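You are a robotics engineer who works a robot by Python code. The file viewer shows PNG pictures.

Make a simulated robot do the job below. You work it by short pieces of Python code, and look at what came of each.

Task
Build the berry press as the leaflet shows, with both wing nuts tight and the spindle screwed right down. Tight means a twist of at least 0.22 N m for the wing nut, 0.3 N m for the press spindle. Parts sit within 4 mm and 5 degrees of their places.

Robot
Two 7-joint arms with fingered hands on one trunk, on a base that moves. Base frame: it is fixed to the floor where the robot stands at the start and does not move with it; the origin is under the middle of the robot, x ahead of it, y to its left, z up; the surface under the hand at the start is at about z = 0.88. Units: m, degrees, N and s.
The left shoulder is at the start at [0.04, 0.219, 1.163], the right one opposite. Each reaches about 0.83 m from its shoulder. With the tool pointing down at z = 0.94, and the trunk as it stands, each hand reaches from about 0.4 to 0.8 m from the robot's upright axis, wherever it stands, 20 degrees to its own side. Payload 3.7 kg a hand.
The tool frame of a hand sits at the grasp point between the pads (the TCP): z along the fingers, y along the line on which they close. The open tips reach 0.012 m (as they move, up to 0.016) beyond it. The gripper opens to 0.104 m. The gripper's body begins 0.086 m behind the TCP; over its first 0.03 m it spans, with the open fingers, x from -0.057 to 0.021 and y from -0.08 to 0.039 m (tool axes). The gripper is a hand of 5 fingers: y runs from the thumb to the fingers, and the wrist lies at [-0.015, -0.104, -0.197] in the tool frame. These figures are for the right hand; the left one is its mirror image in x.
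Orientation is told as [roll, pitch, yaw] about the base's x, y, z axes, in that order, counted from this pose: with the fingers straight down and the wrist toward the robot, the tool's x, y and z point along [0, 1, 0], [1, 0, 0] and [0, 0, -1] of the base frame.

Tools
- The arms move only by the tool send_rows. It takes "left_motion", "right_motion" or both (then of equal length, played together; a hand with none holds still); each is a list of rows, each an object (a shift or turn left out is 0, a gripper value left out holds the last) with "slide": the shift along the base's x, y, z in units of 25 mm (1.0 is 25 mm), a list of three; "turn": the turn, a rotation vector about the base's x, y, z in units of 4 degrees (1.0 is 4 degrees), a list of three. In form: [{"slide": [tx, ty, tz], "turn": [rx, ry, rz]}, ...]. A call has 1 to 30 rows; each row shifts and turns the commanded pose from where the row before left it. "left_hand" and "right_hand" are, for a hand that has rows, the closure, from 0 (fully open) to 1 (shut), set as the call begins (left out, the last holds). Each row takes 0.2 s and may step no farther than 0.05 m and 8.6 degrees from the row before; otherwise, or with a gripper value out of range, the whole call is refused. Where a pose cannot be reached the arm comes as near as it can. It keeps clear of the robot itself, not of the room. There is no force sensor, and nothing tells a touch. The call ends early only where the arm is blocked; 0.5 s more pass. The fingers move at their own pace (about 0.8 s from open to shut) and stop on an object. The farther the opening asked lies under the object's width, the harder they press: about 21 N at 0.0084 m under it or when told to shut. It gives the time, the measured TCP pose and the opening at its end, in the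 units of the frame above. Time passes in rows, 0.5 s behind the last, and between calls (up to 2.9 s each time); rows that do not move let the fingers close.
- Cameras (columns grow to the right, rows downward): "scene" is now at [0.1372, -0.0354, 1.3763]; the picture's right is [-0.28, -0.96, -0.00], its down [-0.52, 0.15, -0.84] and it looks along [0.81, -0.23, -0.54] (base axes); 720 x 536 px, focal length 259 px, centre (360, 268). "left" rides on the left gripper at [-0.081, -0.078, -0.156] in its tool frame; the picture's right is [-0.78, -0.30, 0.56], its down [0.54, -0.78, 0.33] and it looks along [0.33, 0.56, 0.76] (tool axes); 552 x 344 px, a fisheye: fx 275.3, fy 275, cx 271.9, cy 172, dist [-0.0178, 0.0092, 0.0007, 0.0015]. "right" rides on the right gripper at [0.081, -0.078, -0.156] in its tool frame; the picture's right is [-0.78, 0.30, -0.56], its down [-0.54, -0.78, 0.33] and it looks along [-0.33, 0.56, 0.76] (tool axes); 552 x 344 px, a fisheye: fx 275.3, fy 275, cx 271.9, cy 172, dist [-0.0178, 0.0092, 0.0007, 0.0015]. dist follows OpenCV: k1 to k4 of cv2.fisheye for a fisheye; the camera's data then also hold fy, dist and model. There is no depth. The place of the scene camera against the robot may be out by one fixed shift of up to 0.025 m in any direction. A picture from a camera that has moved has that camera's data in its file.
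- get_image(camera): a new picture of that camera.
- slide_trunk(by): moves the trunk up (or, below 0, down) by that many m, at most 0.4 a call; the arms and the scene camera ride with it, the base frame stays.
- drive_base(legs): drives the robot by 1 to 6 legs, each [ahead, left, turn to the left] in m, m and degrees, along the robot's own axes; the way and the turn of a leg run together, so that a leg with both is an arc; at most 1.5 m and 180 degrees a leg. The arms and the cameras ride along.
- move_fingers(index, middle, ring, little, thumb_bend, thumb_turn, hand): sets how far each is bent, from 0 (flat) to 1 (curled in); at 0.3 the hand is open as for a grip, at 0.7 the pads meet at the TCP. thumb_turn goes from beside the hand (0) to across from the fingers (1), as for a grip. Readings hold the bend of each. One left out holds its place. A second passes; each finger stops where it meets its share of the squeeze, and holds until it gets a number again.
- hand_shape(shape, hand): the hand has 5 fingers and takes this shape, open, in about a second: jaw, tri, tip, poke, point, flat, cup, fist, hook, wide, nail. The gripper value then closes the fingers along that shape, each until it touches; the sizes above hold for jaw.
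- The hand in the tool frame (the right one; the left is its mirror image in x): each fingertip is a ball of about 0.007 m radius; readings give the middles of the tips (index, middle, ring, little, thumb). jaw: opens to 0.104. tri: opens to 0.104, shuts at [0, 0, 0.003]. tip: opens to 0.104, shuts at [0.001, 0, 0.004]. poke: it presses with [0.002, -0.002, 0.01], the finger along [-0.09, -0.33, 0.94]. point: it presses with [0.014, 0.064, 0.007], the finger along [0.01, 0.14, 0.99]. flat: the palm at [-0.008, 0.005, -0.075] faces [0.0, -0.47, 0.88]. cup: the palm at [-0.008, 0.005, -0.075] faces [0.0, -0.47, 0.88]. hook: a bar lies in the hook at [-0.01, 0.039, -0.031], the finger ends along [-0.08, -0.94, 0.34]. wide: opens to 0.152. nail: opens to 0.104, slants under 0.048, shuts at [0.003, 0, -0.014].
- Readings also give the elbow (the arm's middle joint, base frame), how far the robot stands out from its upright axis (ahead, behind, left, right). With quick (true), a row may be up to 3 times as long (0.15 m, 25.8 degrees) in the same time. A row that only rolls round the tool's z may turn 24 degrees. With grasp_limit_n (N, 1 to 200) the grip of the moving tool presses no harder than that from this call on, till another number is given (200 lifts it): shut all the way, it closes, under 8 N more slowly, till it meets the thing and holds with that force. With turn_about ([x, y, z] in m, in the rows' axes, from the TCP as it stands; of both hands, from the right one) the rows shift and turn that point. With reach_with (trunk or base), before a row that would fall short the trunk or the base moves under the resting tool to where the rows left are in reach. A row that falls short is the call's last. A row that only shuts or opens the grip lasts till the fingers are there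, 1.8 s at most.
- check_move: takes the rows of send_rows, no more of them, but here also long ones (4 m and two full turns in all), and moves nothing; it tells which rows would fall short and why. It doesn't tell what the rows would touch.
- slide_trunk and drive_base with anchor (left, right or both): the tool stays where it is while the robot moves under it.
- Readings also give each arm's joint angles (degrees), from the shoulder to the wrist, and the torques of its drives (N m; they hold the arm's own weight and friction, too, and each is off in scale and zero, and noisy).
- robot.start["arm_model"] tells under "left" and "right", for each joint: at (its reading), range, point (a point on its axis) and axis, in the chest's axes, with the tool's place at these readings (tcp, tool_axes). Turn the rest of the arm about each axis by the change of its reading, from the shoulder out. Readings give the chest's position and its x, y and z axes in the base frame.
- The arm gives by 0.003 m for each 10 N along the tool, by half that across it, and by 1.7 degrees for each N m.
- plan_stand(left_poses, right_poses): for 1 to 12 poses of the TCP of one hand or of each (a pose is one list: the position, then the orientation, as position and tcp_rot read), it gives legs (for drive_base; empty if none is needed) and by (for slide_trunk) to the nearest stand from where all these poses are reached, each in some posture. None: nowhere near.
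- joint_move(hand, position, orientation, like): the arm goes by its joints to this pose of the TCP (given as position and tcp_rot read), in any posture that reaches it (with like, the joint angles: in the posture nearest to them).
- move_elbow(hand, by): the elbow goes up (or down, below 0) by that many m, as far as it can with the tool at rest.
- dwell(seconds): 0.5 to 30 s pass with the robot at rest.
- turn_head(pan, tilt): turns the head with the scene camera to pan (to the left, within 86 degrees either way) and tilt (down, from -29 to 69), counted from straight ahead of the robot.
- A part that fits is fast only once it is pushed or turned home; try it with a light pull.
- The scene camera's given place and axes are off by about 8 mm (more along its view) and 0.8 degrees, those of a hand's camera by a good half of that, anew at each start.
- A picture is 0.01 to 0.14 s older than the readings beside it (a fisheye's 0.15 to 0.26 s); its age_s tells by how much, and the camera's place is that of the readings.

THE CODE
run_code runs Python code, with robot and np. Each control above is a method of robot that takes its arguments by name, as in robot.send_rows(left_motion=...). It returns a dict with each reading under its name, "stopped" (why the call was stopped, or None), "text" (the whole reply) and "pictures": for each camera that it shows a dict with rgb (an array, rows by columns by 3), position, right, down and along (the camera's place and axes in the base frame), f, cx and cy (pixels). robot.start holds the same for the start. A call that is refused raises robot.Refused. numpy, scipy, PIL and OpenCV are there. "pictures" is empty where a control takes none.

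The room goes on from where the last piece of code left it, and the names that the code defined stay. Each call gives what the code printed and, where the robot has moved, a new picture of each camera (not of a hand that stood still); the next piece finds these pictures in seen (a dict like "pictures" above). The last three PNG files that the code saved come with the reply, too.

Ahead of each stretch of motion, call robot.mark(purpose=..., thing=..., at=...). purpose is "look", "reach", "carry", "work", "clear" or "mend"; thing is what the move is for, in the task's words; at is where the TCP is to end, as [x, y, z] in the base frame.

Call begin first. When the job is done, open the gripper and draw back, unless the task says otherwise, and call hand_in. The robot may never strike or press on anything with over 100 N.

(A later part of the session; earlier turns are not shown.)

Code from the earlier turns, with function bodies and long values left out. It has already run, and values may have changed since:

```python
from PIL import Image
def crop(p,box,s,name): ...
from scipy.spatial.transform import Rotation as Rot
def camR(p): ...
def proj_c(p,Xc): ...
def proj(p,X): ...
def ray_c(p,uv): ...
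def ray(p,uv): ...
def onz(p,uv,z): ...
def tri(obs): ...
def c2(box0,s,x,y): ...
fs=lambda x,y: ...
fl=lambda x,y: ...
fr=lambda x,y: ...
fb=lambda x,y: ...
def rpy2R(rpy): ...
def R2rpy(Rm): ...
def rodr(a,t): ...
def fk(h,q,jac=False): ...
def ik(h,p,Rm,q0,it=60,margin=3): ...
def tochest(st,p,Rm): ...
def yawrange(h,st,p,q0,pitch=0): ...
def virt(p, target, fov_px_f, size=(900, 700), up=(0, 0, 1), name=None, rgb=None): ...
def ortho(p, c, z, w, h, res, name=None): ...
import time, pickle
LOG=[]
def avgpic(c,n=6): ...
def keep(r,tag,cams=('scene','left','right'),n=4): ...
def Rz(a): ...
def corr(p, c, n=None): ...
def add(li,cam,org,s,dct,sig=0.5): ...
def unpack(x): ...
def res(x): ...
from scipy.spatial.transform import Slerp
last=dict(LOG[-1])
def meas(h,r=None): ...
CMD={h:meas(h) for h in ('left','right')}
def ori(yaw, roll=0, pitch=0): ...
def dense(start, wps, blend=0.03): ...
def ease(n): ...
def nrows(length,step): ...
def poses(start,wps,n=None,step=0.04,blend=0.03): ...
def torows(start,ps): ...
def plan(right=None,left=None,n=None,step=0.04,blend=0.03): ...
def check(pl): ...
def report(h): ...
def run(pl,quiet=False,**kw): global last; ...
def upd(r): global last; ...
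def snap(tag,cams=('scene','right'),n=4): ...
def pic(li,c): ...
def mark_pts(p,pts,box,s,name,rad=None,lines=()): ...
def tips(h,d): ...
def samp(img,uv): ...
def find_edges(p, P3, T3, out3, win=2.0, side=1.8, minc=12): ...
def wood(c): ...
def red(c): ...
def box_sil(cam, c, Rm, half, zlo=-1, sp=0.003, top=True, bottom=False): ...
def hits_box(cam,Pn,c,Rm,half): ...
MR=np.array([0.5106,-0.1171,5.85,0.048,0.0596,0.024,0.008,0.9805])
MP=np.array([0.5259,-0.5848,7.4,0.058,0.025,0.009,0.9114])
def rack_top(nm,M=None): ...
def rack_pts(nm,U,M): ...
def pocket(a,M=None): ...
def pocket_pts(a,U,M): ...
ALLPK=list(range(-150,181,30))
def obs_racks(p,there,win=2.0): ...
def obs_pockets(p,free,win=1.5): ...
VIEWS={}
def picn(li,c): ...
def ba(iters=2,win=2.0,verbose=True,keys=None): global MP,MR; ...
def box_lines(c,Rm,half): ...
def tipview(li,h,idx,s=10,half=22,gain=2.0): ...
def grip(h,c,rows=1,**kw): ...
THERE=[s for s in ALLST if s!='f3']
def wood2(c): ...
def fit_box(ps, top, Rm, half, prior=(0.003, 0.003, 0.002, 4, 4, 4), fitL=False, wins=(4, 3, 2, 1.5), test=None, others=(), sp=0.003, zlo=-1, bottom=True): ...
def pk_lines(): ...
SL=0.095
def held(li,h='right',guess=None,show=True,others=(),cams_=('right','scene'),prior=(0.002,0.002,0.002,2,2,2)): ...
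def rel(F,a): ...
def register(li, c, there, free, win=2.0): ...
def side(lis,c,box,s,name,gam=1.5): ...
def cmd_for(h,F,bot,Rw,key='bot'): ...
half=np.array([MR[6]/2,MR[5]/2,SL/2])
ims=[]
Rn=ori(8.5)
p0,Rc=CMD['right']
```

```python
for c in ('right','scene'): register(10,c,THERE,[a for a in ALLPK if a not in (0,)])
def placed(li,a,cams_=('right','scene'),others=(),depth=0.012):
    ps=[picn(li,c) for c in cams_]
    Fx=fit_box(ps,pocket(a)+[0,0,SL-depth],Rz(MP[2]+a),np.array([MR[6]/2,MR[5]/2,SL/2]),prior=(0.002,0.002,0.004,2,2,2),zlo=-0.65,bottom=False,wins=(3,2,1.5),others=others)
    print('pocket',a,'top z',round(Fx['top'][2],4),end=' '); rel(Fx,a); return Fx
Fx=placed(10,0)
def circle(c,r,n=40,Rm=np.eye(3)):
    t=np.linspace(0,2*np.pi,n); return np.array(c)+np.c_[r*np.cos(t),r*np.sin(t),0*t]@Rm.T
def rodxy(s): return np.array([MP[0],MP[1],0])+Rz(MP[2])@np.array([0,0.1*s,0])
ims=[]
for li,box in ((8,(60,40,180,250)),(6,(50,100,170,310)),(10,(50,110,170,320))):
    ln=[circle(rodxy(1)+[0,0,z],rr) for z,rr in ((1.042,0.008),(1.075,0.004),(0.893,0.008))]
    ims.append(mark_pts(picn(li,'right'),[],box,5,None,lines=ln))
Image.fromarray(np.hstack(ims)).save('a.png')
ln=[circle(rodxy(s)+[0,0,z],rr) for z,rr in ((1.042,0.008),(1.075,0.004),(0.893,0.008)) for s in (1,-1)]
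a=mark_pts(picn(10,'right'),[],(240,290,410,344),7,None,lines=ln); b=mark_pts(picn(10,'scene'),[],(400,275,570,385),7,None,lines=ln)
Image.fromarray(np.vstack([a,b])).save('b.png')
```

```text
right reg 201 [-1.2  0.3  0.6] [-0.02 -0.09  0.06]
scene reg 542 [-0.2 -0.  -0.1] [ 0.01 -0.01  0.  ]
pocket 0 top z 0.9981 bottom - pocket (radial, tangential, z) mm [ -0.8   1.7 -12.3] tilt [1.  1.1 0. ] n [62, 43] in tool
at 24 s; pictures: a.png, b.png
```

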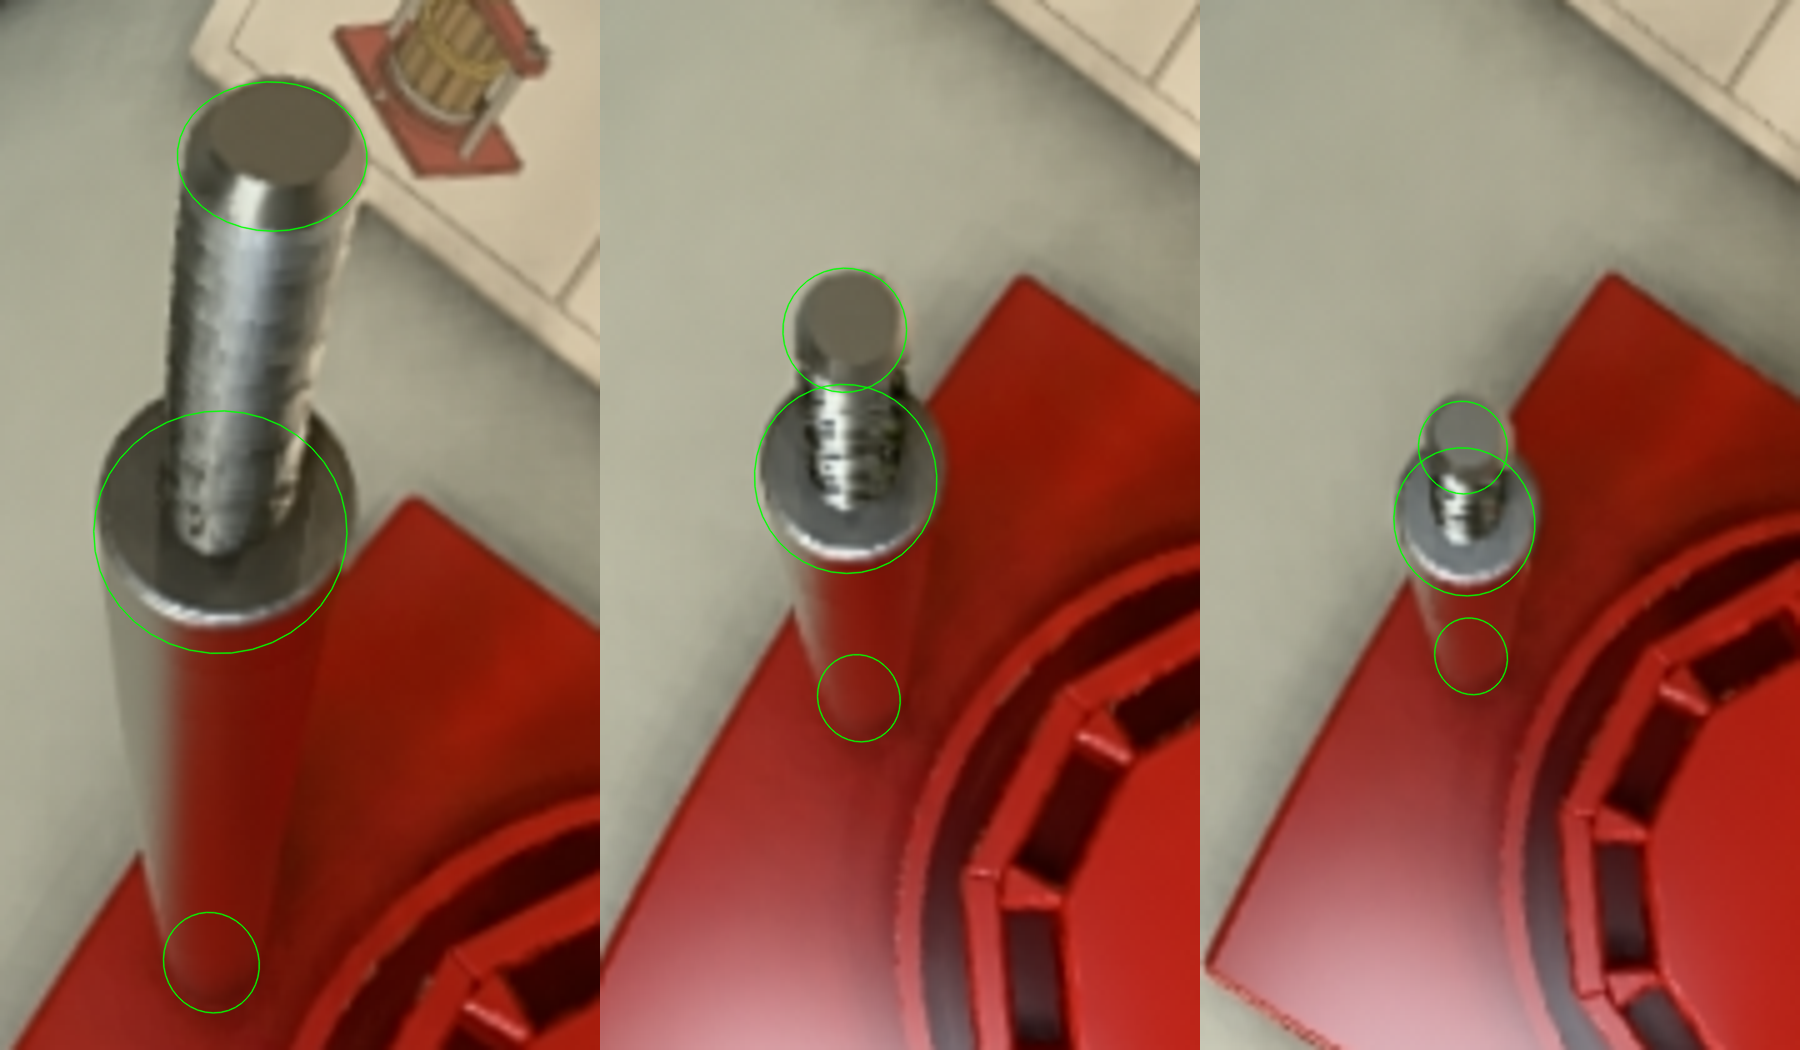

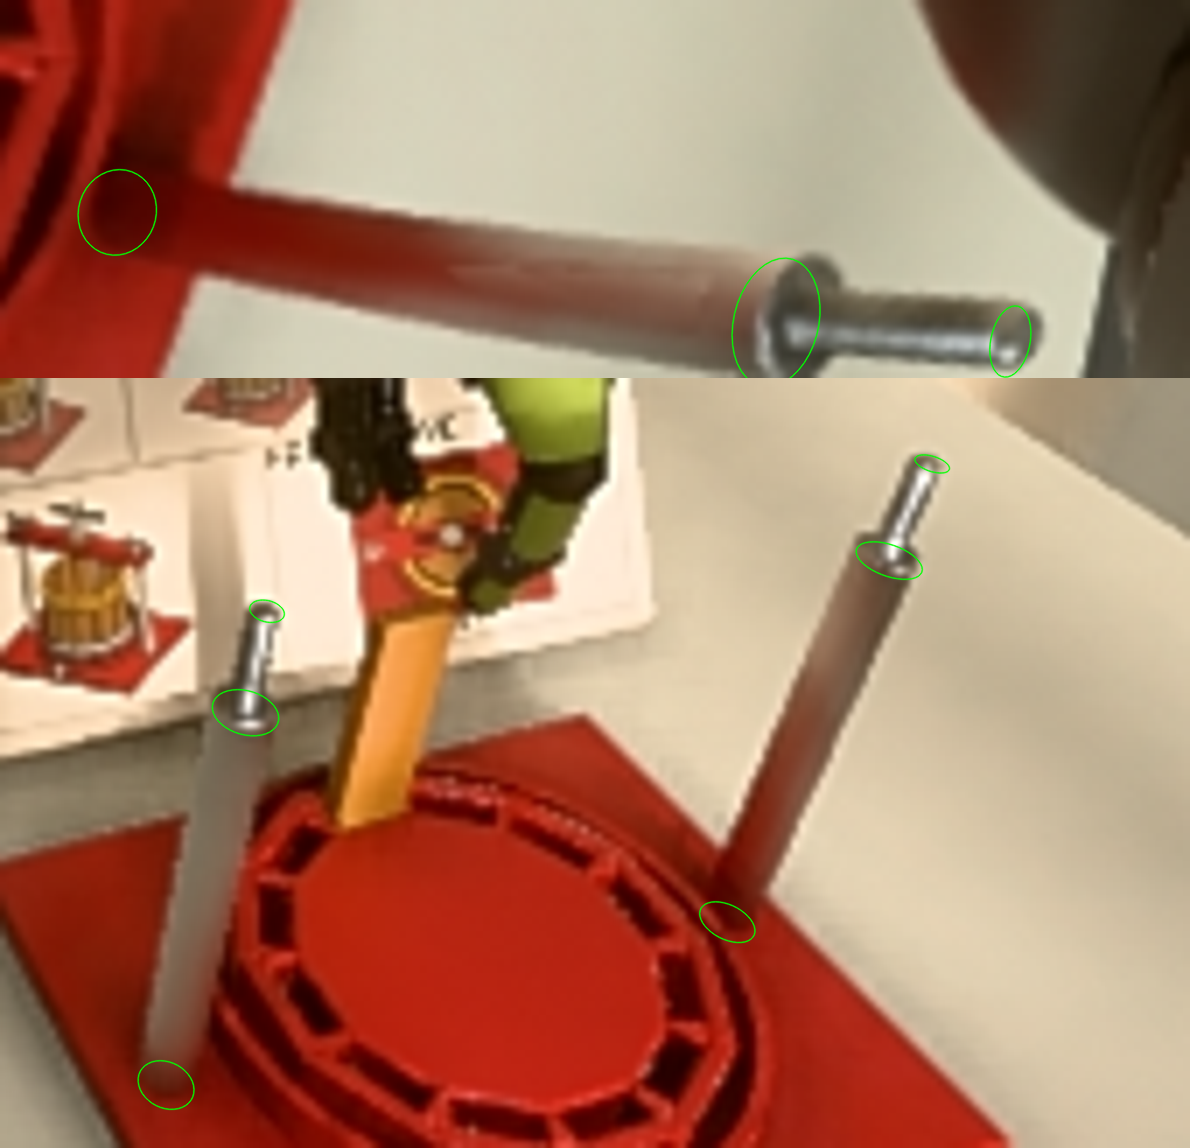

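```python
def tool_on_x(li,uv,x,h='right'):
    p=picn(li,h); pp,Rt=meas(h,LOG[li]); o=Rt.T@(p['position']-pp); dd=Rt.T@ray(p,uv); return o+dd*(x-o[0])/dd[0]
for nm,xy,x in (('DIP',(383,200),0.0155),('PIP',(522,72),0.0165),('thIP',(382,480),0.008)):
    print(nm,tool_on_x(8,c2((200,160),6,*xy),x))
for nm,uv,x in (('MCP top',(345,124),0.012),('hand back',(400,150),0.01),('back2',(470,218),0.0),('thumb MCP low',(297,275),0.0),('thumb base low',(358,258),0.005),('thumb meta top',(345,193),0.003),('heel',(400,320),0.005)):
    print(nm,tool_on_x(8,uv,x))
p=dict(picn(8,'right')); p['rgb']=(255*(p['rgb']/255.)**(1/1.8)).astype(np.uint8)
pp,Rt=meas('right',LOG[8])
ln=[pp+np.array([[0.008,y,z] for z in np.linspace(-0.12,0.01,14)])@Rt.T for y in np.arange(-0.06,0.051,0.01)]+[pp+np.array([[0.008,y,z] for y in np.linspace(-0.06,0.05,12)])@Rt.T for z in np.arange(-0.12,0.011,0.01)]
mark_pts(p,[pp+Rt@[0.008,0,0],pp+Rt@[0.008,0,-0.05],pp+Rt@[0.008,0,-0.1]],(220,90,500,344),4.5,'a.png',lines=ln);
```

```text
DIP [ 0.0155  0.0126 -0.0044]
PIP [ 0.0165  0.0211 -0.0292]
thIP [ 0.008  -0.0222 -0.014 ]
MCP top [ 0.012   0.0429 -0.0728]
hand back [ 0.01    0.0031 -0.1116]
back2 [ 0.     -0.0323 -0.1367]
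thumb MCP low [ 0.     -0.0443 -0.0482]
thumb base low [ 0.005  -0.0412 -0.0914]
thumb meta top [ 0.003  -0.0022 -0.0734]
heel [ 0.005  -0.0662 -0.1151]
at 24 s; pictures: a.png
```

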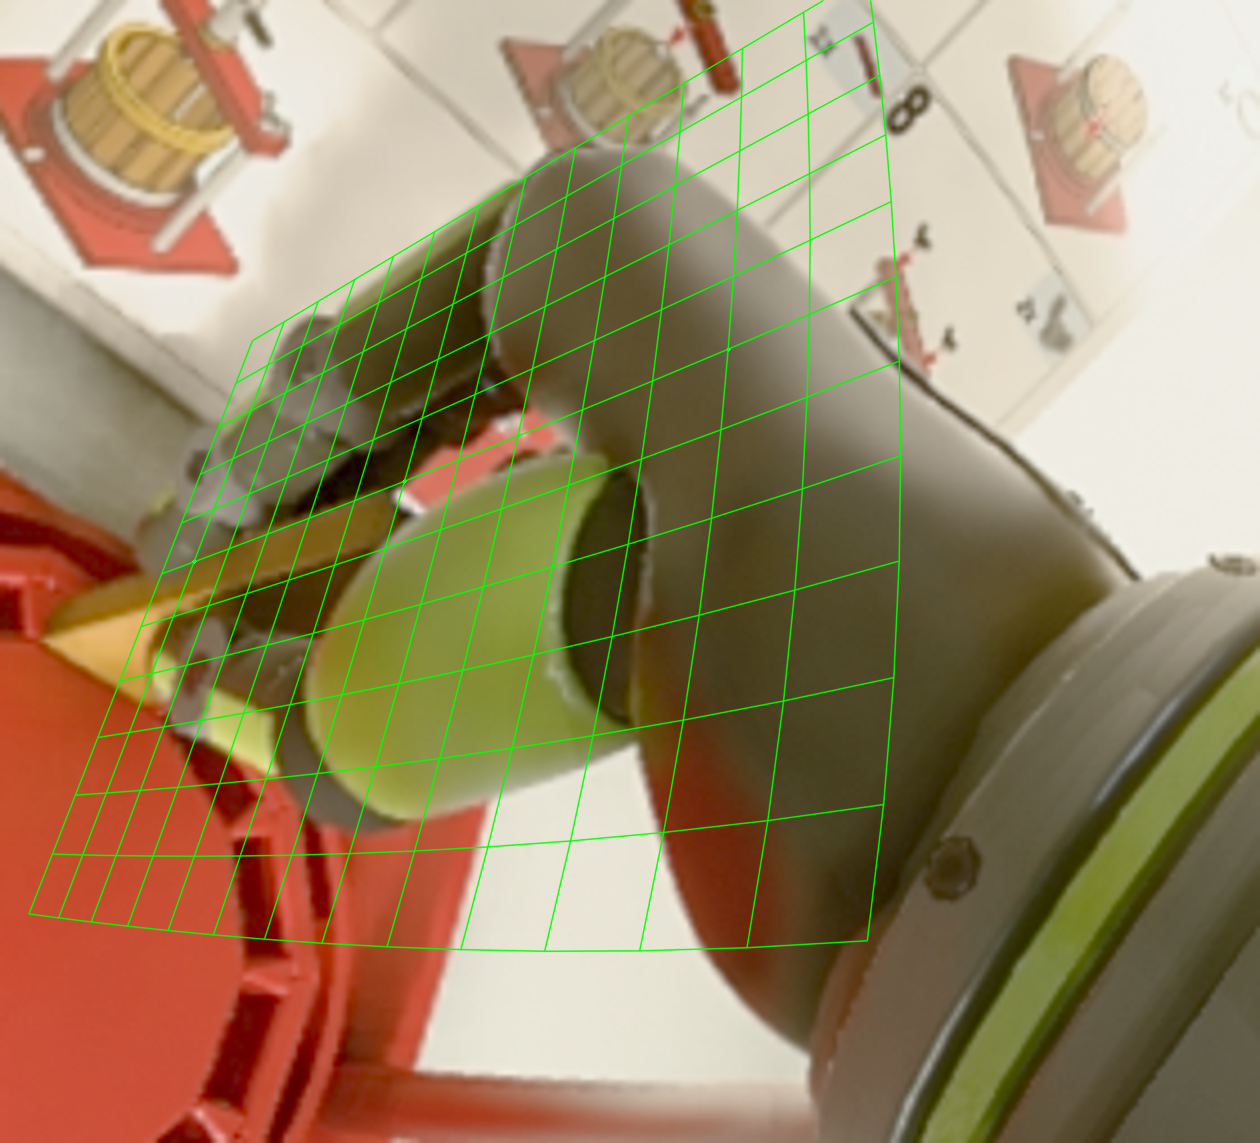

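```python
def chain(pts,n=5):
    out=[]
    for a,b in zip(pts[:-1],pts[1:]): out+=list(np.linspace(a,b,n))
    return out
def hand_model(op=0.0,h='right',curl=True):
    # spheres (x,y,z,r); op = how far each side stands open beyond a 9 mm grip
    Sx=[]
    for x in (0.0085,-0.008)+(() if curl else (-0.027,)):
        Sx+=chain([[x,0.0043+op,0.0038,0.007],[x,0.011+op*0.85,-0.006,0.008],[x,0.019+op*0.5,-0.03,0.009],[x,0.029,-0.072,0.012]])
    if curl:
        Sx+=chain([[-0.028,0.027,-0.072,0.012],[-0.027,0.005,-0.035,0.009],[-0.025,-0.012,-0.046,0.008],[-0.025,-0.007,-0.0555,0.007]])
        Sx+=chain([[-0.046,0.02,-0.075,0.012],[-0.041,0.004,-0.044,0.009],[-0.038,-0.011,-0.053,0.008],[-0.037,-0.008,-0.061,0.007]])
    else: Sx+=chain([[-0.042,0.008+op,-0.013,0.007],[-0.044,0.018+op*0.5,-0.04,0.009],[-0.046,0.02,-0.075,0.012]])
    for x in (-0.043,-0.028,-0.012,0.007): Sx+=chain([[x,0.025,-0.076,0.015],[x*0.9,-0.04,-0.112,0.02]],6)
    Sx+=chain([[0,-0.014-op,0.002,0.0075],[0,-0.022-op*0.8,-0.014,0.009],[0,-0.034-op*0.4,-0.048,0.012],[0.003,-0.022,-0.085,0.018]])
    Sx+=chain([[-0.015,-0.065,-0.145,0.04],[-0.015,-0.104,-0.197,0.05]],4)
    Sx+=chain([[0.088,-0.088,-0.168,0.026],[0.02,-0.12,-0.19,0.014]],5)
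    Sx=np.array(Sx)
    if h=='left': Sx[:,0]*=-1
    return Sx
def d_box(Pn,c,Rm,half):
    q=np.abs((Pn-c)@Rm)-half; return np.linalg.norm(np.maximum(q,0),axis=1)+np.minimum(q.max(1),0)
def d_cyl(Pn,xy,r,z1,z0=0.8):
    a=np.linalg.norm(Pn[:,:2]-xy[:2],axis=1)-r; b=np.maximum(Pn[:,2]-z1,z0-Pn[:,2]); return np.hypot(np.maximum(a,0),np.maximum(b,0))+np.minimum(np.maximum(a,b),0)
HALF=np.array([0.0045,0.012,SL/2])
def set_box(a): return (pocket(a)+[0,0,SL/2-0.012],Rz(MP[2]+a),HALF)
def rack_box(n): return (rack_top(n)-[0,0,SL/2],Rz(MR[2]),HALF)
lb=np.array([0.640,-0.337,0.883]); lu=np.array([0.039,-0.4177,0]); lu/=np.linalg.norm(lu); lv=np.array([0.144,0.0153,0.2626]); lv-=lu*(lv@lu); lv/=np.linalg.norm(lv)
LEAF=(lb+lu*0.21+lv*0.15,np.array([lu,lv,np.cross(lu,lv)]).T,np.array([0.212,0.152,0.003]))
def clear(Sx,p,Rm,inset=(),there=(),detail=False):
    W=p+Sx[:,:3]@Rm.T; rr=Sx[:,3]; o={}
    o['rod']=min((np.minimum(d_cyl(W,rodxy(s),0.008,1.045),d_cyl(W,rodxy(s),0.004,1.077))-rr).min() for s in (1,-1))
    o['set']=min([(d_box(W,*set_box(a))-rr).min() for a in inset]+[1])
    o['rack']=min([(d_box(W,*rack_box(n))-rr).min() for n in there]+[1])
    o['leaf']=(d_box(W,*LEAF)-rr).min()
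    return {k:round(v*1000,1) for k,v in o.items()} if detail else min(o.values())
PINCH=np.array([0.0008,-0.0045,0.003])   # where the stave's middle plane lies between the tips
def grip_pose(top,yaw,roll,depth=0.013):
    Rm=ori(yaw,roll); return top-[0,0,depth]-Rm@PINCH,Rm
ST=(0.0623,-0.2939,6.9,1.163)
def reach(h,p,Rm,st=None,q0=None):
    pc,Rc=tochest(st or ST,p,Rm); q,e=ik(h,pc,Rc,q0 if q0 is not None else [82,75,-68,114,71,-74,39],it=80); return q,e
order=[0,30,-30,-60,90,60,-90,-120,120,150,180,-150]
for i,a in enumerate(order[1:],1):
    print('pocket',a)
    for flip in (0,180):
        yw=(a+flip+180)%360-180
        if abs(yw)>125: continue
        row=[]
        for roll in (-40,-30,-20,0,20,30):
            p,Rm=grip_pose(pocket(a)+[0,0,SL-0.012],MP[2]+yw,roll,0.014)
            cl=[min(clear(hand_model(op),p+[0,0,dz],Rm,order[:i],(),True)[k] for dz in (0,0.02,0.05) for op in (0,0.006)) for k in ('rod','set')]
            q,e=reach('right',p,Rm); row.append('%d:%s%s'%(roll,[round(c) for c in cl],'' if e<0.002 else 'X'))
        print('   yaw',yw,' '.join(row))
```

```text
pocket 30
   yaw 30 -40:[5, 3] -30:[10, 5] -20:[23, 6] 0:[58, 6] 20:[24, 7] 30:[9, 7]
pocket -30
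   yaw -30 -40:[-20, 9] -30:[-20, 8] -20:[-8, 8] 0:[24, 8] 20:[40, 7] 30:[24, 6]
pocket -60
   yaw -60 -40:[-17, 9] -30:[-18, 8] -20:[-16, 8] 0:[-13, 8] 20:[16, 7] 30:[26, 6]
   yaw 120 -40:[38, -5]X -30:[38, -4]X -20:[37, 2]X 0:[25, 1] 20:[-10, 1] 30:[-12, 2]
pocket 90
   yaw 90 -40:[4, 4] -30:[2, 10] -20:[-2, 17] 0:[-5, 30] 20:[-6, 32] 30:[-6, 32]
   yaw -90 -40:[6, 27]X -30:[5, 26]X -20:[1, 26] 0:[-9, 24] 20:[0, 16] 30:[4, 11]
pocket 60
   yaw 60 -40:[31, 3] -30:[30, 5] -20:[30, 6] 0:[23, 6] 20:[-2, 7] 30:[-14, 6]
   yaw -120 -40:[-16, -5]X -30:[-14, -4]X -20:[-14, 2]X 0:[-2, 1] 20:[24, 1] 30:[34, 2]X
pocket -90
   yaw -90 -40:[4, 9] -30:[2, 8] -20:[-2, 8] 0:[-5, 8] 20:[-6, 7] 30:[-6, 6]
   yaw 90 -40:[6, -5]X -30:[5, -4]X -20:[1, 2] 0:[-9, 1] 20:[0, 1] 30:[4, 2]
pocket -120
   yaw -120 -40:[31, 9]X -30:[30, 8]X -20:[30, 8]X 0:[23, 8] 20:[-2, 7]X 30:[-14, 6]X
   yaw 60 -40:[-16, -5] -30:[-14, -4] -20:[-14, 2] 0:[-2, 1] 20:[24, 1] 30:[34, 2]
pocket 120
   yaw 120 -40:[-17, 3]X -30:[-18, 5] -20:[-16, 6] 0:[-13, 6] 20:[16, 7] 30:[26, 7]
   yaw -60 -40:[38, 3]X -30:[38, 3]X -20:[37, 2]X 0:[25, 2] 20:[-10, 2] 30:[-12, 2]
pocket 150
   yaw -30 -40:[55, 3] -30:[56, 3] -20:[57, 2]X 0:[60, 2] 20:[28, 2] 30:[14, 2]
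pocket 180
   yaw 0 -40:[9, -4] -30:[13, 0] -20:[19, 2] 0:[43, 2] 20:[51, 2]X 30:[39, 2]X
pocket -150
   yaw 30 -40:[-18, -5] -30:[-18, -4] -20:[-5, 2] 0:[24, 1] 20:[46, 1] 30:[57, 2]
at 24 s; pictures: none, as the robot has not moved
```

```python
CMD['right']=(CMD['right'][0]+[-0.001,0.0011,0.001],CMD['right'][1])
INSET=[0]
def stave_spheres(Gt):
    t,Rs=Gt; return np.array([np.r_[t+Rs@[0,w,-l],0.0055] for w in (-0.0075,0,0.0075) for l in np.linspace(0.005,SL-0.005,12)])
def interp(start,ps,k=3):
    out=[];a=start
    for b in ps:
        sl=Slerp([0,1],Rot.from_matrix([a[1],b[1]]))
        for t in np.arange(1,k+1)/k: out.append((a[0]*(1-t)+b[0]*t,sl(t).as_matrix()))
        a=b
    return out
def pathclear(Sx,start,ps,inset,there,skip0=0.03,skip1=0.03):
    pts=interp(start,ps,2); v=[clear(Sx,p,Rm,inset,there) for p,Rm in pts]
    free=[c for c,(p,_) in zip(v,pts) if np.linalg.norm((p-start[0])[:2])>skip0 and np.linalg.norm((p-ps[-1][0])[:2])>skip1]
    return min(v),min(free+[1])
def mix(Ra,Rb,t): return Slerp([0,1],Rot.from_matrix([Ra,Rb]))(t).as_matrix()
def plan_pick(nm,roll=0,pitch=0,dx=0.0,depth=0.013,up0=0.0,need=0.014,op=0.012):
    st=CMD['right']; Rm=ori(MR[2],roll,pitch); g=rack_top(nm)-[0,0,depth]-Rm@(PINCH+[dx,0,0])
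    pre=[(st[0],st[1]),(st[0]+[0,0,0.008],st[1])] if up0 else []; s0=pre[-1] if pre else st
    Sx=hand_model(op); best=None
    for z in (1.05,1.07,1.09,1.11,1.13):
        for xv in (0.40,0.43,0.46,0.50,0.54,0.57,0.60):
            wp=([(np.r_[st[0][:2],max(z-0.01,st[0][2]+0.01)],st[1])])+[((xv,-0.47,z),mix(st[1],Rm,0.35)),(g+[0,-0.01,0.058],Rm),(g+[0,0,0.035],Rm),(g,Rm)]
            ln=dense(s0,wp,0.02)[2]+0.3*np.linalg.norm(np.diff([s0[0]]+[w[0] for w in wp],axis=0),axis=1).sum()
            if best and ln>best[0]: continue
            ps=poses(s0,wp,step=0.044,blend=0.02); c=pathclear(Sx,st,pre+ps,INSET,[t for t in THERE if t!=nm])
            if c[1]>need and c[0]>-0.001: best=(ln,pre+ps,c,z,xv)
    print('pick',nm,'clear mm',np.round(np.array(best[2])*1000,1),'via',best[3:],'rows',len(best[1])); return {'right':best[1]},g,Rm
def plan_carry(a,flip,Gt,hover=0.010,out=0.004,need=0.014,stop_high=False,zs=(1.06,1.08,1.105,1.12,1.15,1.19),xs=(0.40,0.43,0.46,0.50,0.55,0.57,0.60)):
    st=CMD['right']; Rs=Rz(MP[2]+a+flip); Rm=Rs@Gt[1].T
    hp=pocket(a)+Rz(MP[2]+a)@[out,0,hover+SL]-Rm@Gt[0]
    pre=[(st[0]+[0,0,0.004],st[1]),(st[0]+[0,0,0.016],st[1])]; s0=pre[-1]
    Sx=np.r_[hand_model(0),stave_spheres(Gt)]; best=None
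    for z in zs:
        for xv in xs:
          for z0 in (1.02,1.06,1.095):
            ze=min(z,1.115)
            wp=[(np.r_[st[0][:2],z0],st[1]),((xv,-0.46,z),mix(st[1],Rm,0.8)),(np.r_[hp[:2],ze],Rm)]+([] if stop_high else [(hp,Rm)])
            ln=dense(s0,wp,0.025)[2]+0.3*np.linalg.norm(np.diff([s0[0]]+[w[0] for w in wp],axis=0),axis=1).sum()
            if best and ln>best[0]: continue
            ps=poses(s0,wp,step=0.042,blend=0.025); c=pathclear(Sx,st,pre+ps,INSET,THERE,0.02,0.02)
            if c[1]>need and c[0]>0.001: best=(ln,pre+ps,c,z0,z,xv)
    print('carry',a,'clear mm',np.round(np.array(best[2])*1000,1),'via',best[3:],'rows',len(best[1])); return {'right':best[1]},hp,Rm
def ok(pl):
    r=robot.check_move(**{h+'_motion':torows(CMD[h],pl[h]) for h in pl})
    if 'every row is in reach' not in r['text']: print(r['text']); return False
    return True
t0=time.time(); pl,g,Rg=plan_pick('f2'); print(time.time()-t0, ok(pl))
r=robot.check_move(right_motion=torows(CMD['right'],pl['right'])); print(r.keys())
for p,_ in pl['right']: print(p)
```

```text
pick f2 clear mm [19.6 37. ] via (1.05, 0.6) rows 13
0.6518237590789795 True
dict_keys(['stopped', 'text', 'every row is in reach', 'right fingertips at the last pose, as now bent (base frame)', 'pictures'])
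[ 0.5827 -0.5687  1.0396]
[ 0.5871 -0.5435  1.045 ]
[ 0.5941 -0.5035  1.0477]
[ 0.6009 -0.4635  1.0492]
[ 0.6071 -0.4234  1.0464]
[ 0.6132 -0.3832  1.0432]
[ 0.6193 -0.3431  1.0401]
[ 0.6254 -0.303   1.037 ]
[ 0.6315 -0.2628  1.0338]
[ 0.6376 -0.223   1.0303]
[ 0.6398 -0.2009  1.0061]
[ 0.6398 -0.1989  0.9818]
[ 0.6398 -0.1989  0.9716]
at 24 s; pictures: scene
```

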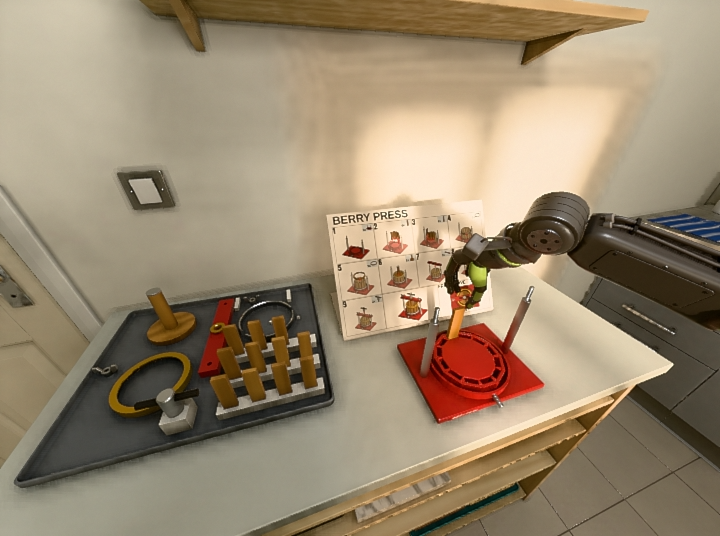

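```python
NST=[1]
def do_pick(pl,g,Rg,nm,c=None):
    NST[0]+=1; robot.mark(purpose='reach',thing='stave %d'%NST[0],at=[float(v) for v in g])
    r=run(pl,**({} if c is None else {'right_hand':c}))
    pp,Rt=meas('right')
    if r['stopped'] or np.linalg.norm(pp-g)>0.0045: print('NOT AT THE STAVE'); return None
    keep(last,'around '+nm,('right',),2); VIEWS[(len(LOG)-1,'right')]=(list(THERE),[])
    grip('right',1.0); THERE.remove(nm)
    return (Rg.T@(rack_top(nm)-g),Rg.T@Rz(MR[2]))
def free(): return [a for a in ALLPK if a not in INSET]
def look_held(a,Gt,tag='hover'):
    snap('%s %d'%(tag,a)); li=len(LOG)-1
    for c in ('right','scene'): register(li,c,THERE,[b for b in free() if b!=a])
    F=held(li,guess=Gt,others=[(c,Rm,h+0.001) for c,Rm,h in map(set_box,INSET)],prior=(0.002,0.002,0.0012,2,2,2)); F['cmd']=CMD['right']; rel(F,a); print('planned in tool',np.round(Gt[0]*1000,1),'sd',np.round(F['sd'][:3]*1000,1),np.round(np.degrees(F['sd'][3:6]),1),'elbow',last['right_elbow']); return F
def do_carry(a,flip,Gt,**kw):
    pl,hp,Rm=plan_carry(a,flip,Gt,**kw)
    if not ok(pl): return None
    robot.mark(purpose='carry',thing='stave %d'%NST[0],at=[float(v) for v in hp-[0,0,0.022]])
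    r=run(pl); print('tips',[last['right_fingertips'][i] for i in (0,1,4)])
    return look_held(a,Gt)
Gt=do_pick(pl,g,Rg,'f2')
if Gt is not None: F=do_carry(30,0,Gt)
```

```text
right t 27.5 at [ 0.6402 -0.1977  0.9713] rot [0.0, 0.0, 6.2] meas-cmd mm [ 0.4  1.2 -0.3] deg [0.  0.  0.1] open 0.0346 q [ 86  10 -83  81  50 -83  71]
right t 30.1 at [ 0.6399 -0.199   0.9709] rot [0.0, 0.0, 6.2] meas-cmd mm [ 0.1 -0.1 -0.7] deg [0.  0.  0.1] open 0.0041 q [ 86  11 -83  81  50 -83  71]
tips [[0.0089, 0.0056, 0.004], [-0.0143, 0.0055, 0.0036], [0.0017, -0.0124, 0.0015]] bend [0.7, 0.7, 1.0, 1.0, 0.66, 1.0]
carry 30 clear mm [ 6.7 28.9] via (1.02, 1.06, 0.6) rows 15
right t 34.4 at [ 0.5764 -0.5455  1.0105] rot [0.2, 0.1, 37.6] meas-cmd mm [ 0.6 -0.4  0.1] deg [0.1 0.2 0.1] open 0.0028 q [ 77  74 -66 108  88 -65   3]
tips [[0.0083, 0.0075, 0.0037], [-0.0091, 0.0042, 0.0034], [0.0035, -0.0119, 0.0033]]
LOG 12 hover 30
right reg 160 [-0.9  0.  -0.2] [ 0.   -0.1   0.01]
scene reg 505 [-0.2 -0.  -0.1] [ 0.02 -0.   -0.  ]
bottom - pocket (radial, tangential, z) mm [ 0.9 -1.4  9.5] tilt [ 0.7  3.5 -0.1] n [66, 50] in tool [-1.  -2.  -9.3]
planned in tool [  0.8  -4.5 -10. ] sd [0.4 0.4 0.7] [0.2 0.2 0.6] elbow [0.27, -0.7902, 1.1515]
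at 34 s; pictures: scene, right, a.png
```

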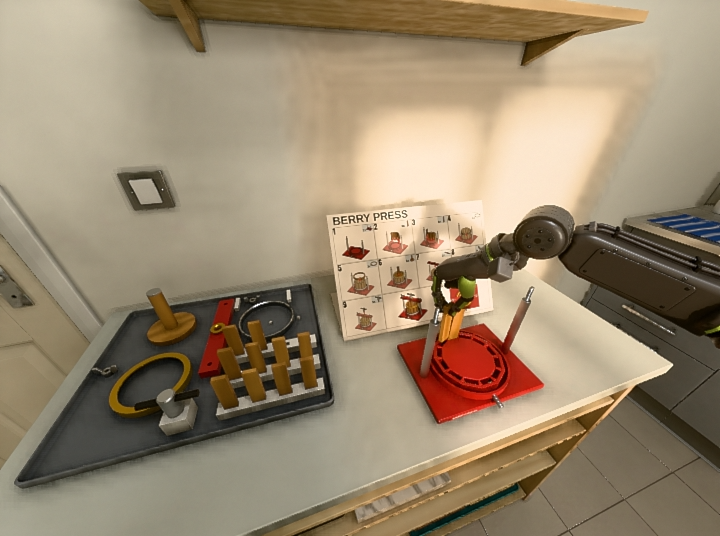

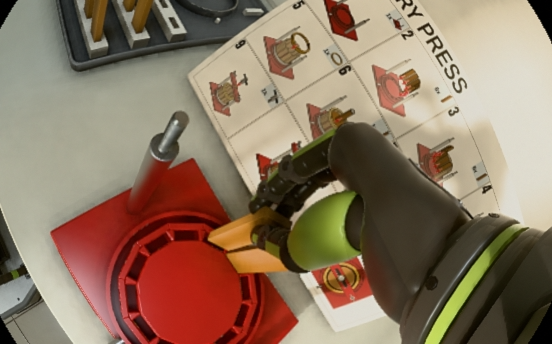

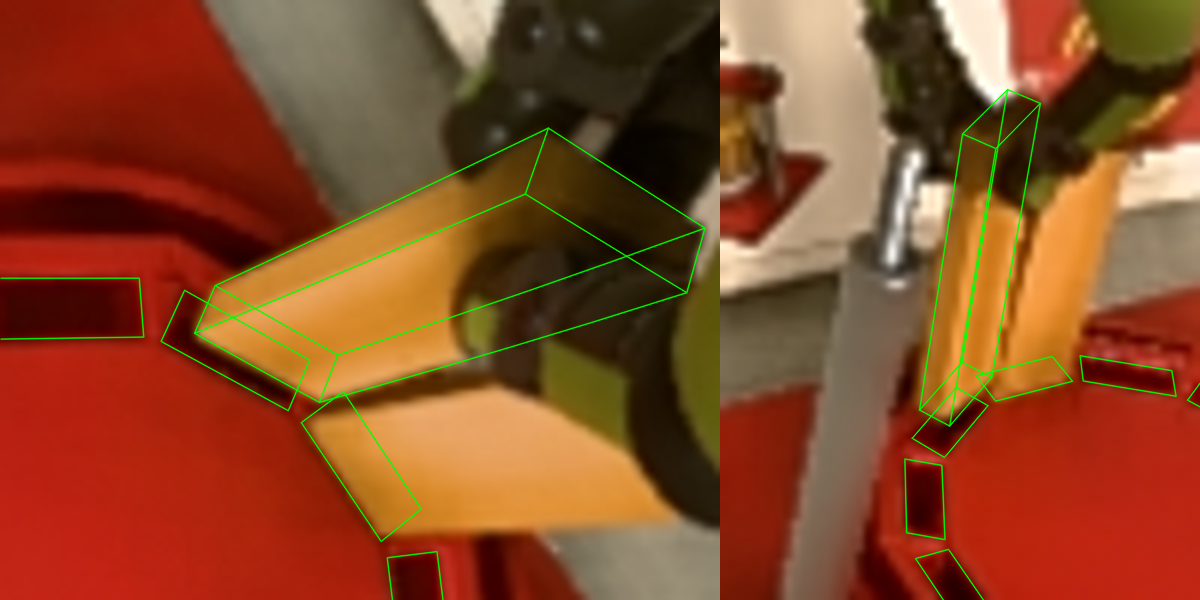

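```python
def do_insert(a,F,flip=0,dzs=(0.006,0.004,0.0005,-0.004,-0.009,-0.0135),off=(0,0,0)):
    Rw=Rz(MP[2]+a+flip); o=Rz(MP[2]+a)@np.array(off,float)
    w=[cmd_for('right',F,pocket(a)+o+[0,0,dz],Rw) for dz in dzs]
    assert np.linalg.norm(w[0][0]-CMD['right'][0])<0.02
    print('hand clearance',clear(hand_model(0),*w[-1],INSET,(),True))
    robot.mark(purpose='carry',thing='stave %d'%NST[0],at=[float(v) for v in w[-1][0]])
    r=run({'right':w}); print('tips',[last['right_fingertips'][i] for i in (0,1,4)],'tq',last['right_joint torques'])
    snap('in %d'%a); li=len(LOG)-1
    for c in ('right','scene'): register(li,c,THERE,[b for b in free() if b!=a])
    Fx=placed(li,a,others=[(c,Rm,h+0.001) for c,Rm,h in map(set_box,INSET)]); ims=[]
    lines=box_lines(Fx['c'],Fx['R'],Fx['half'])+pk_lines()
    for c in ('right','scene'):
        p=picn(li,c); u,v=np.round(proj(p,Fx['c'])[0]).astype(int)
        ims.append(mark_pts(p,[],(u-60,v-50,u+60,v+50),6,None,lines=lines) if p.get('model') else mark_pts(p,[],(u-30,v-37,u+30,v+38),8,None,lines=lines))
    Image.fromarray(np.hstack(ims)).save('a.png'); return Fx
Fx=do_insert(30,F)
```

```text
hand clearance {'rod': np.float64(54.3), 'set': np.float64(7.6), 'rack': 1000, 'leaf': np.float64(109.8)}
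right t 36.7 at [ 0.5683 -0.547   0.9881] rot [-0.7, -3.5, 37.7] meas-cmd mm [-1.2 -0.1  0.4] deg [-0.  0.  0.] open 0.0027 q [ 72  78 -67 113  86 -56   3]
tips [[0.0097, 0.0055, 0.0039], [-0.0063, 0.0061, 0.0034], [0.0039, -0.0123, 0.0025]] tq [9.15, 2.79, 7.17, 0.46, 0.11, 0.76, 0.02]
LOG 13 in 30
right reg 146 [-1.  -0.1 -0.7] [ 0.01 -0.1  -0.02]
scene reg 505 [-0.2  0.   0. ] [ 0.01 -0.01 -0.  ]
pocket 30 top z 0.9986 bottom - pocket (radial, tangential, z) mm [  0.8  -0.5 -11.7] tilt [-2.7 -0.5 -1. ] n [37, 29] in tool
at 37 s; pictures: scene, right, a.png
```

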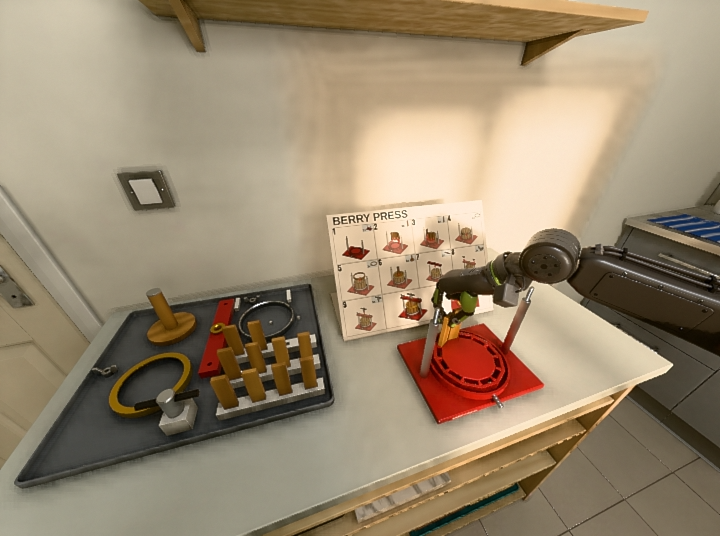

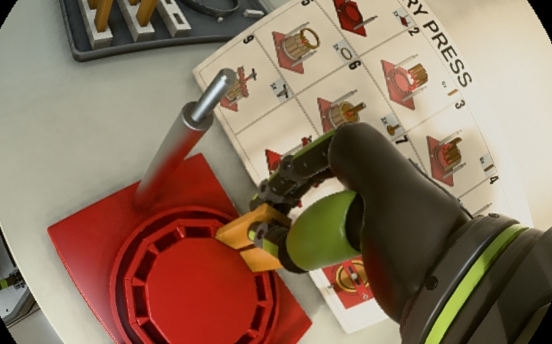

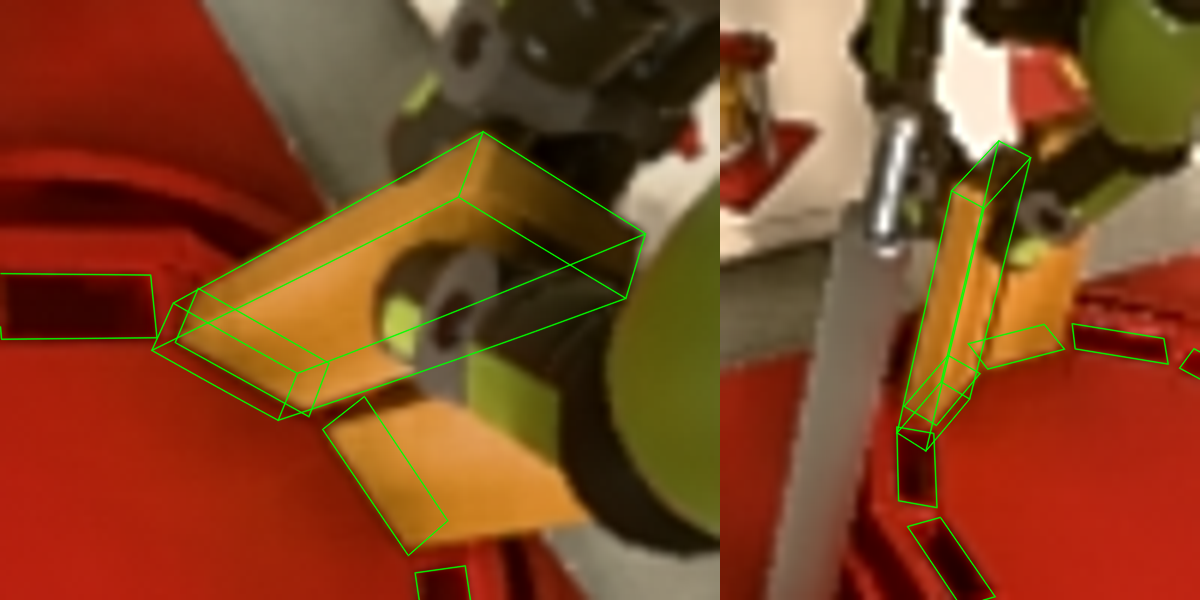

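```python
side([12,13],'right',(190,180,310,290),7,'a.png',1.2)
pp,Rt=meas('right'); print(Rt.T@(Fx['top']-pp),Rt.T@(Fx['bot']-pp),Fx['sd'])
pp,Rt=meas('right',LOG[12]); print(Rt.T@(F['top']-pp),Rt.T@(F['bot']-pp))
```

```text
[ 0.0015 -0.0008 -0.0106] [-0.0018 -0.0057  0.0842] [0.0005 0.0007 0.0008 0.012  0.0102 0.0122 0.    ]
[-0.001  -0.002  -0.0093] [-0.0002 -0.0077  0.0856]
at 37 s; pictures: a.png
```

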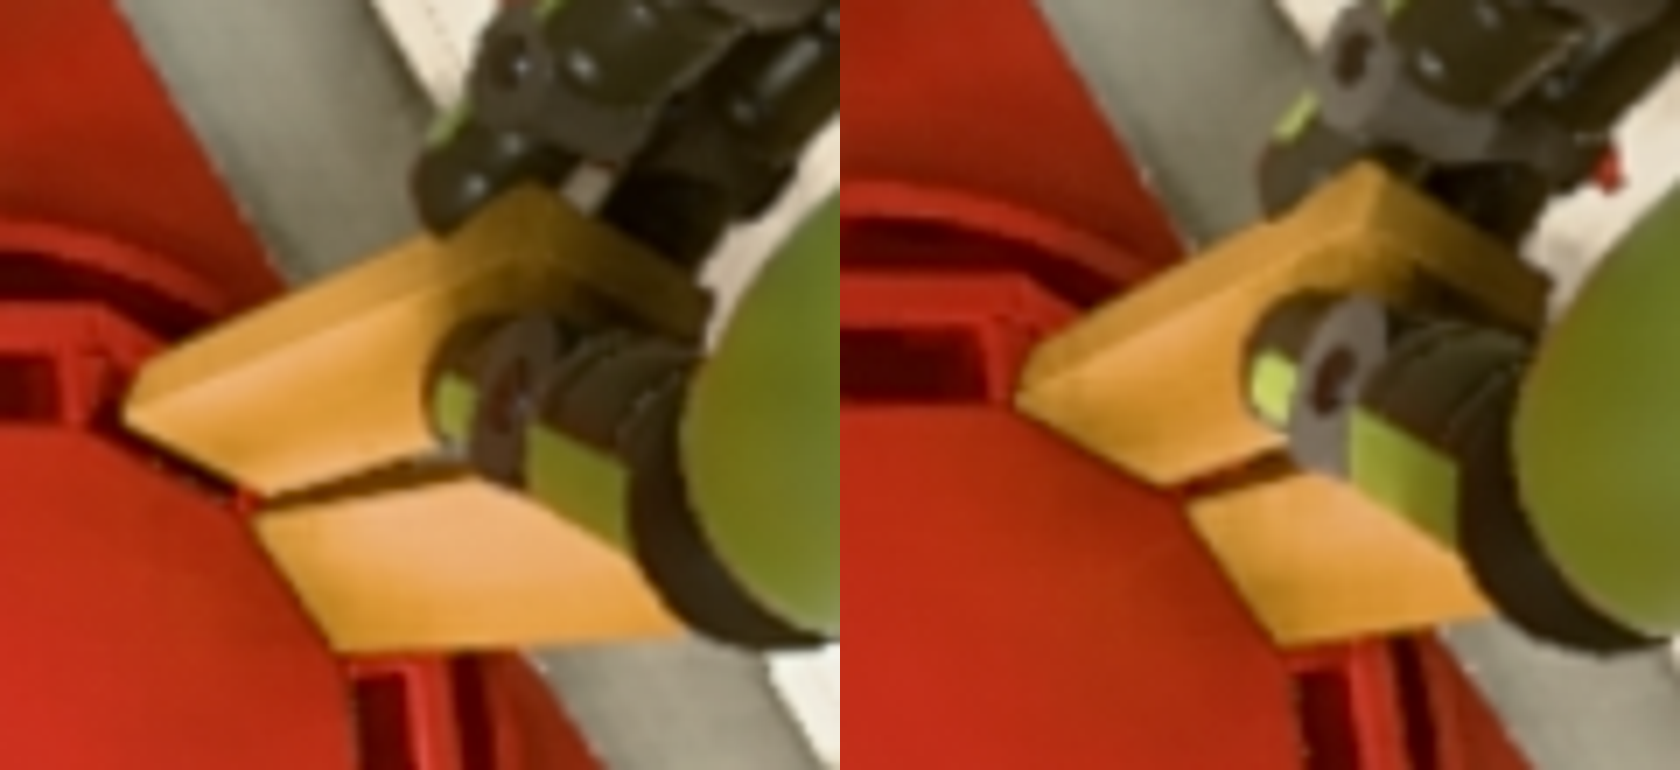

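```python
def cycle(done,nm,a,flip=0,roll=0,pitch=0,dx=0.0,c_rel=0.70,op=0.011,depth=0.013,**kw):
    if done not in INSET: INSET.append(done)
    pl,g,Rg=plan_pick(nm,roll,pitch,dx,depth,up0=1,op=op)
    if not ok(pl): return None
    ps=pl['right']; k=next(i for i,q in enumerate(ps) if q[0][2]>1.02)
    robot.mark(purpose='clear',thing='stave %d'%NST[0],at=[float(v) for v in ps[k][0]])
    Gt=do_pick(pl,g,Rg,nm,c_rel)
    if Gt is None: return None
    globals()['GT']=Gt
    return do_carry(a,flip,Gt,**kw)
F=cycle(30,'f1',-30)
```

```text
pick f1 clear mm [ 6.3 14.7] via (1.05, 0.57) rows 16
right t 41.9 at [ 0.6351 -0.1515  0.9716] rot [-0.4, 0.1, 6.2] meas-cmd mm [ 0.4 -0.2 -0. ] deg [-0.4  0.1  0.1] open 0.0321 q [ 86   2 -83  72  49 -83  71]
right t 43.6 at [ 0.6351 -0.1513  0.9718] rot [-0.4, 0.0, 6.2] meas-cmd mm [ 0.4 -0.   0.2] deg [-0.4 -0.   0.1] open 0.0041 q [ 86   2 -83  72  49 -83  71]
tips [[0.0088, 0.0068, 0.0047], [-0.0087, 0.0073, 0.0035], [0.0005, -0.0134, 0.0029]] bend [0.68, 0.7, 0.95, 0.96, 0.66, 1.0]
carry -30 clear mm [ 6.7 20.9] via (1.02, 1.105, 0.6) rows 19
right t 48.6 at [ 0.5842 -0.6108  1.0108] rot [-0.1, -0.1, -22.4] meas-cmd mm [ 0.5 -0.2  0.4] deg [-0.1 -0.1  0.1] open 0.0 q [ 82  73 -72 116  58 -88  69]
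tips [[0.0106, 0.0041, 0.0053], [-0.0135, 0.001, 0.0011], [-0.0046, -0.0046, 0.0009]]
LOG 15 hover -30
right reg 89 [-1.2 -0.1 -0.5] [-0.01 -0.11  0.06]
scene reg 459 [-0.2 -0.   0. ] [ 0.   -0.01  0.01]
bottom - pocket (radial, tangential, z) mm [ 7.2  1.2 11.7] tilt [ 3.1 -1.6 -0.4] n [13, 26] in tool [ -3.1  -4.5 -11.1]
planned in tool [  0.8  -4.5 -10. ] sd [0.5 0.5 0.8] [0.6 0.5 1.6] elbow [0.2796, -0.7915, 1.1544]
at 49 s; pictures: scene, right, a.png
```

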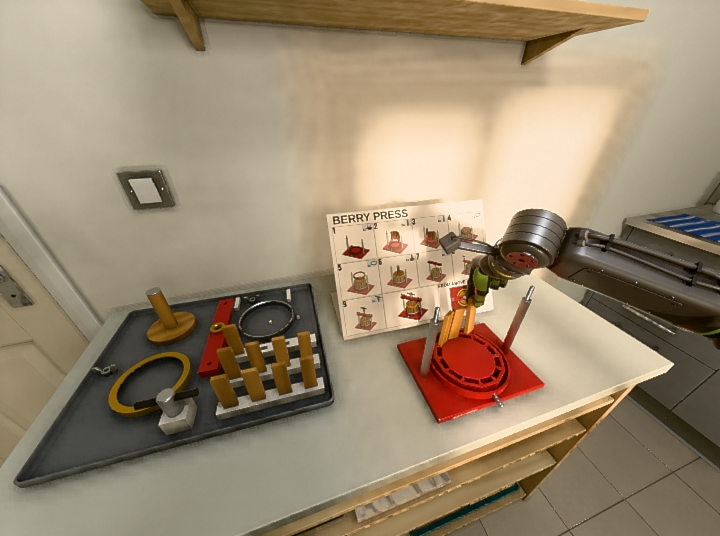

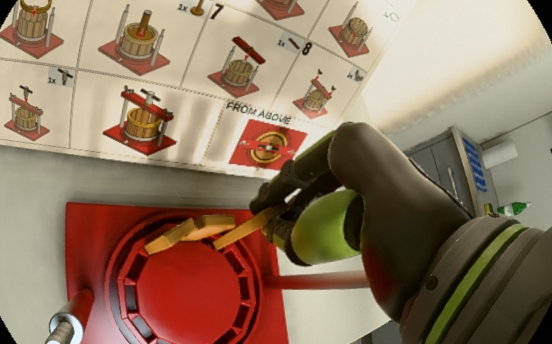

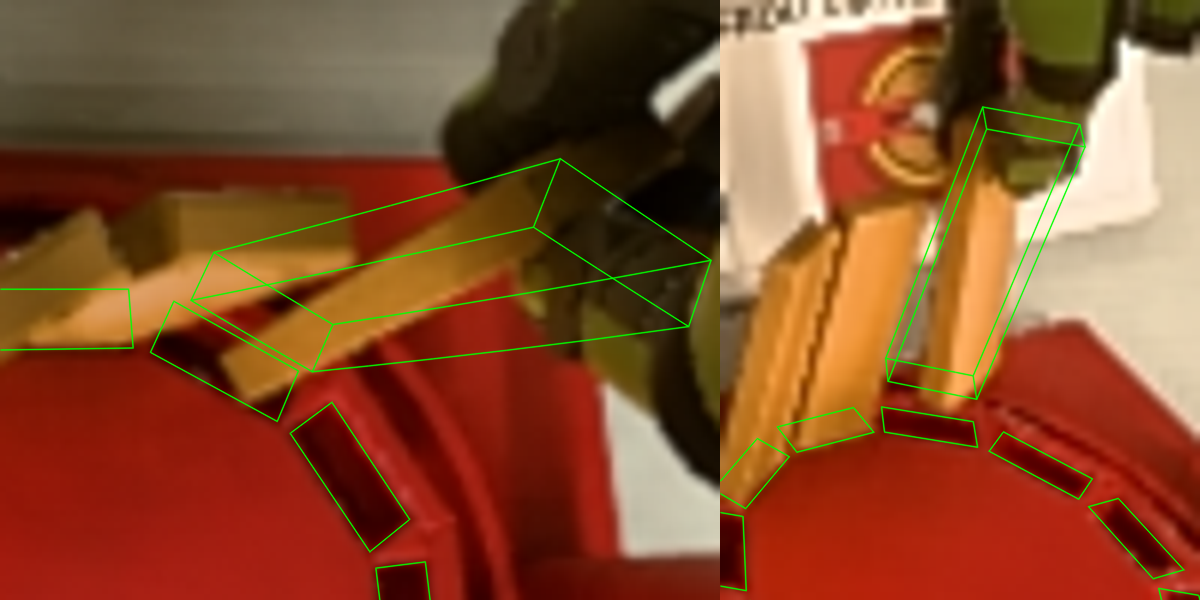

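```python
pp,Rt=meas('right'); li=15
oth=[(c,Rm,h+0.001) for c,Rm,h in map(set_box,INSET)]
best=[]
for yw in (45,60,75):
    Fq=fit_box([picn(li,'right'),picn(li,'scene')],pp+Rt@[0.001,0.002,-0.010],Rz(-22.5+yw),HALF,prior=(0.005,0.005,0.002,5,5,15),others=oth,wins=(6,5,4,3,2,1.5))
    print(yw,Fq['n'],Fq['med'],Rt.T@(Fq['top']-pp),Rt.T@(Fq['bot']-pp),Rot.from_matrix(Rz(-22.5).T@Fq['R']).as_euler('xyz',degrees=True)); best.append((-sum(Fq['n']),yw,Fq))
Fq=sorted(best,key=lambda b:b[:2])[0][2]
def showfit(li,Fq,name='a.png',gam=1.4,extra=()):
    ims=[]; lines=box_lines(Fq['c'],Fq['R'],Fq['half'])+list(extra)
    for c in ('right','scene'):
        p=dict(picn(li,c)); p['rgb']=(255*(p['rgb']/255.)**(1/gam)).astype(np.uint8); u,v=np.round(proj(p,Fq['c']+[0,0,0.01])[0]).astype(int)
        ims.append(mark_pts(p,[],(u-60,v-50,u+60,v+50),8,None,lines=lines) if p.get('model') else mark_pts(p,[],(u-30,v-40,u+30,v+40),10,None,lines=lines))
    Image.fromarray(np.hstack(ims)).save(name)
showfit(li,Fq); side([15],'right',(200,160,320,270),9,'b.png',1.8); print(last['right_bend'])
```

```text
45 [74, 67] 0.32495012650471283 [ 0.0043  0.0011 -0.0122] [-0.004  -0.0052  0.0823] [ 0.1965  6.3278 55.8168]
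60 [76, 66] 0.31084095464903827 [ 0.004   0.0015 -0.012 ] [-0.004  -0.0052  0.0824] [ 0.4722  6.282  55.8536]
75 [76, 67] 0.31438125382895676 [ 0.0043  0.0011 -0.0121] [-0.004  -0.0052  0.0823] [ 0.2206  6.321  55.76  ]
[0.66, 0.72, 1.0, 1.0, 0.7, 1.0]
at 49 s; pictures: a.png, b.png
```

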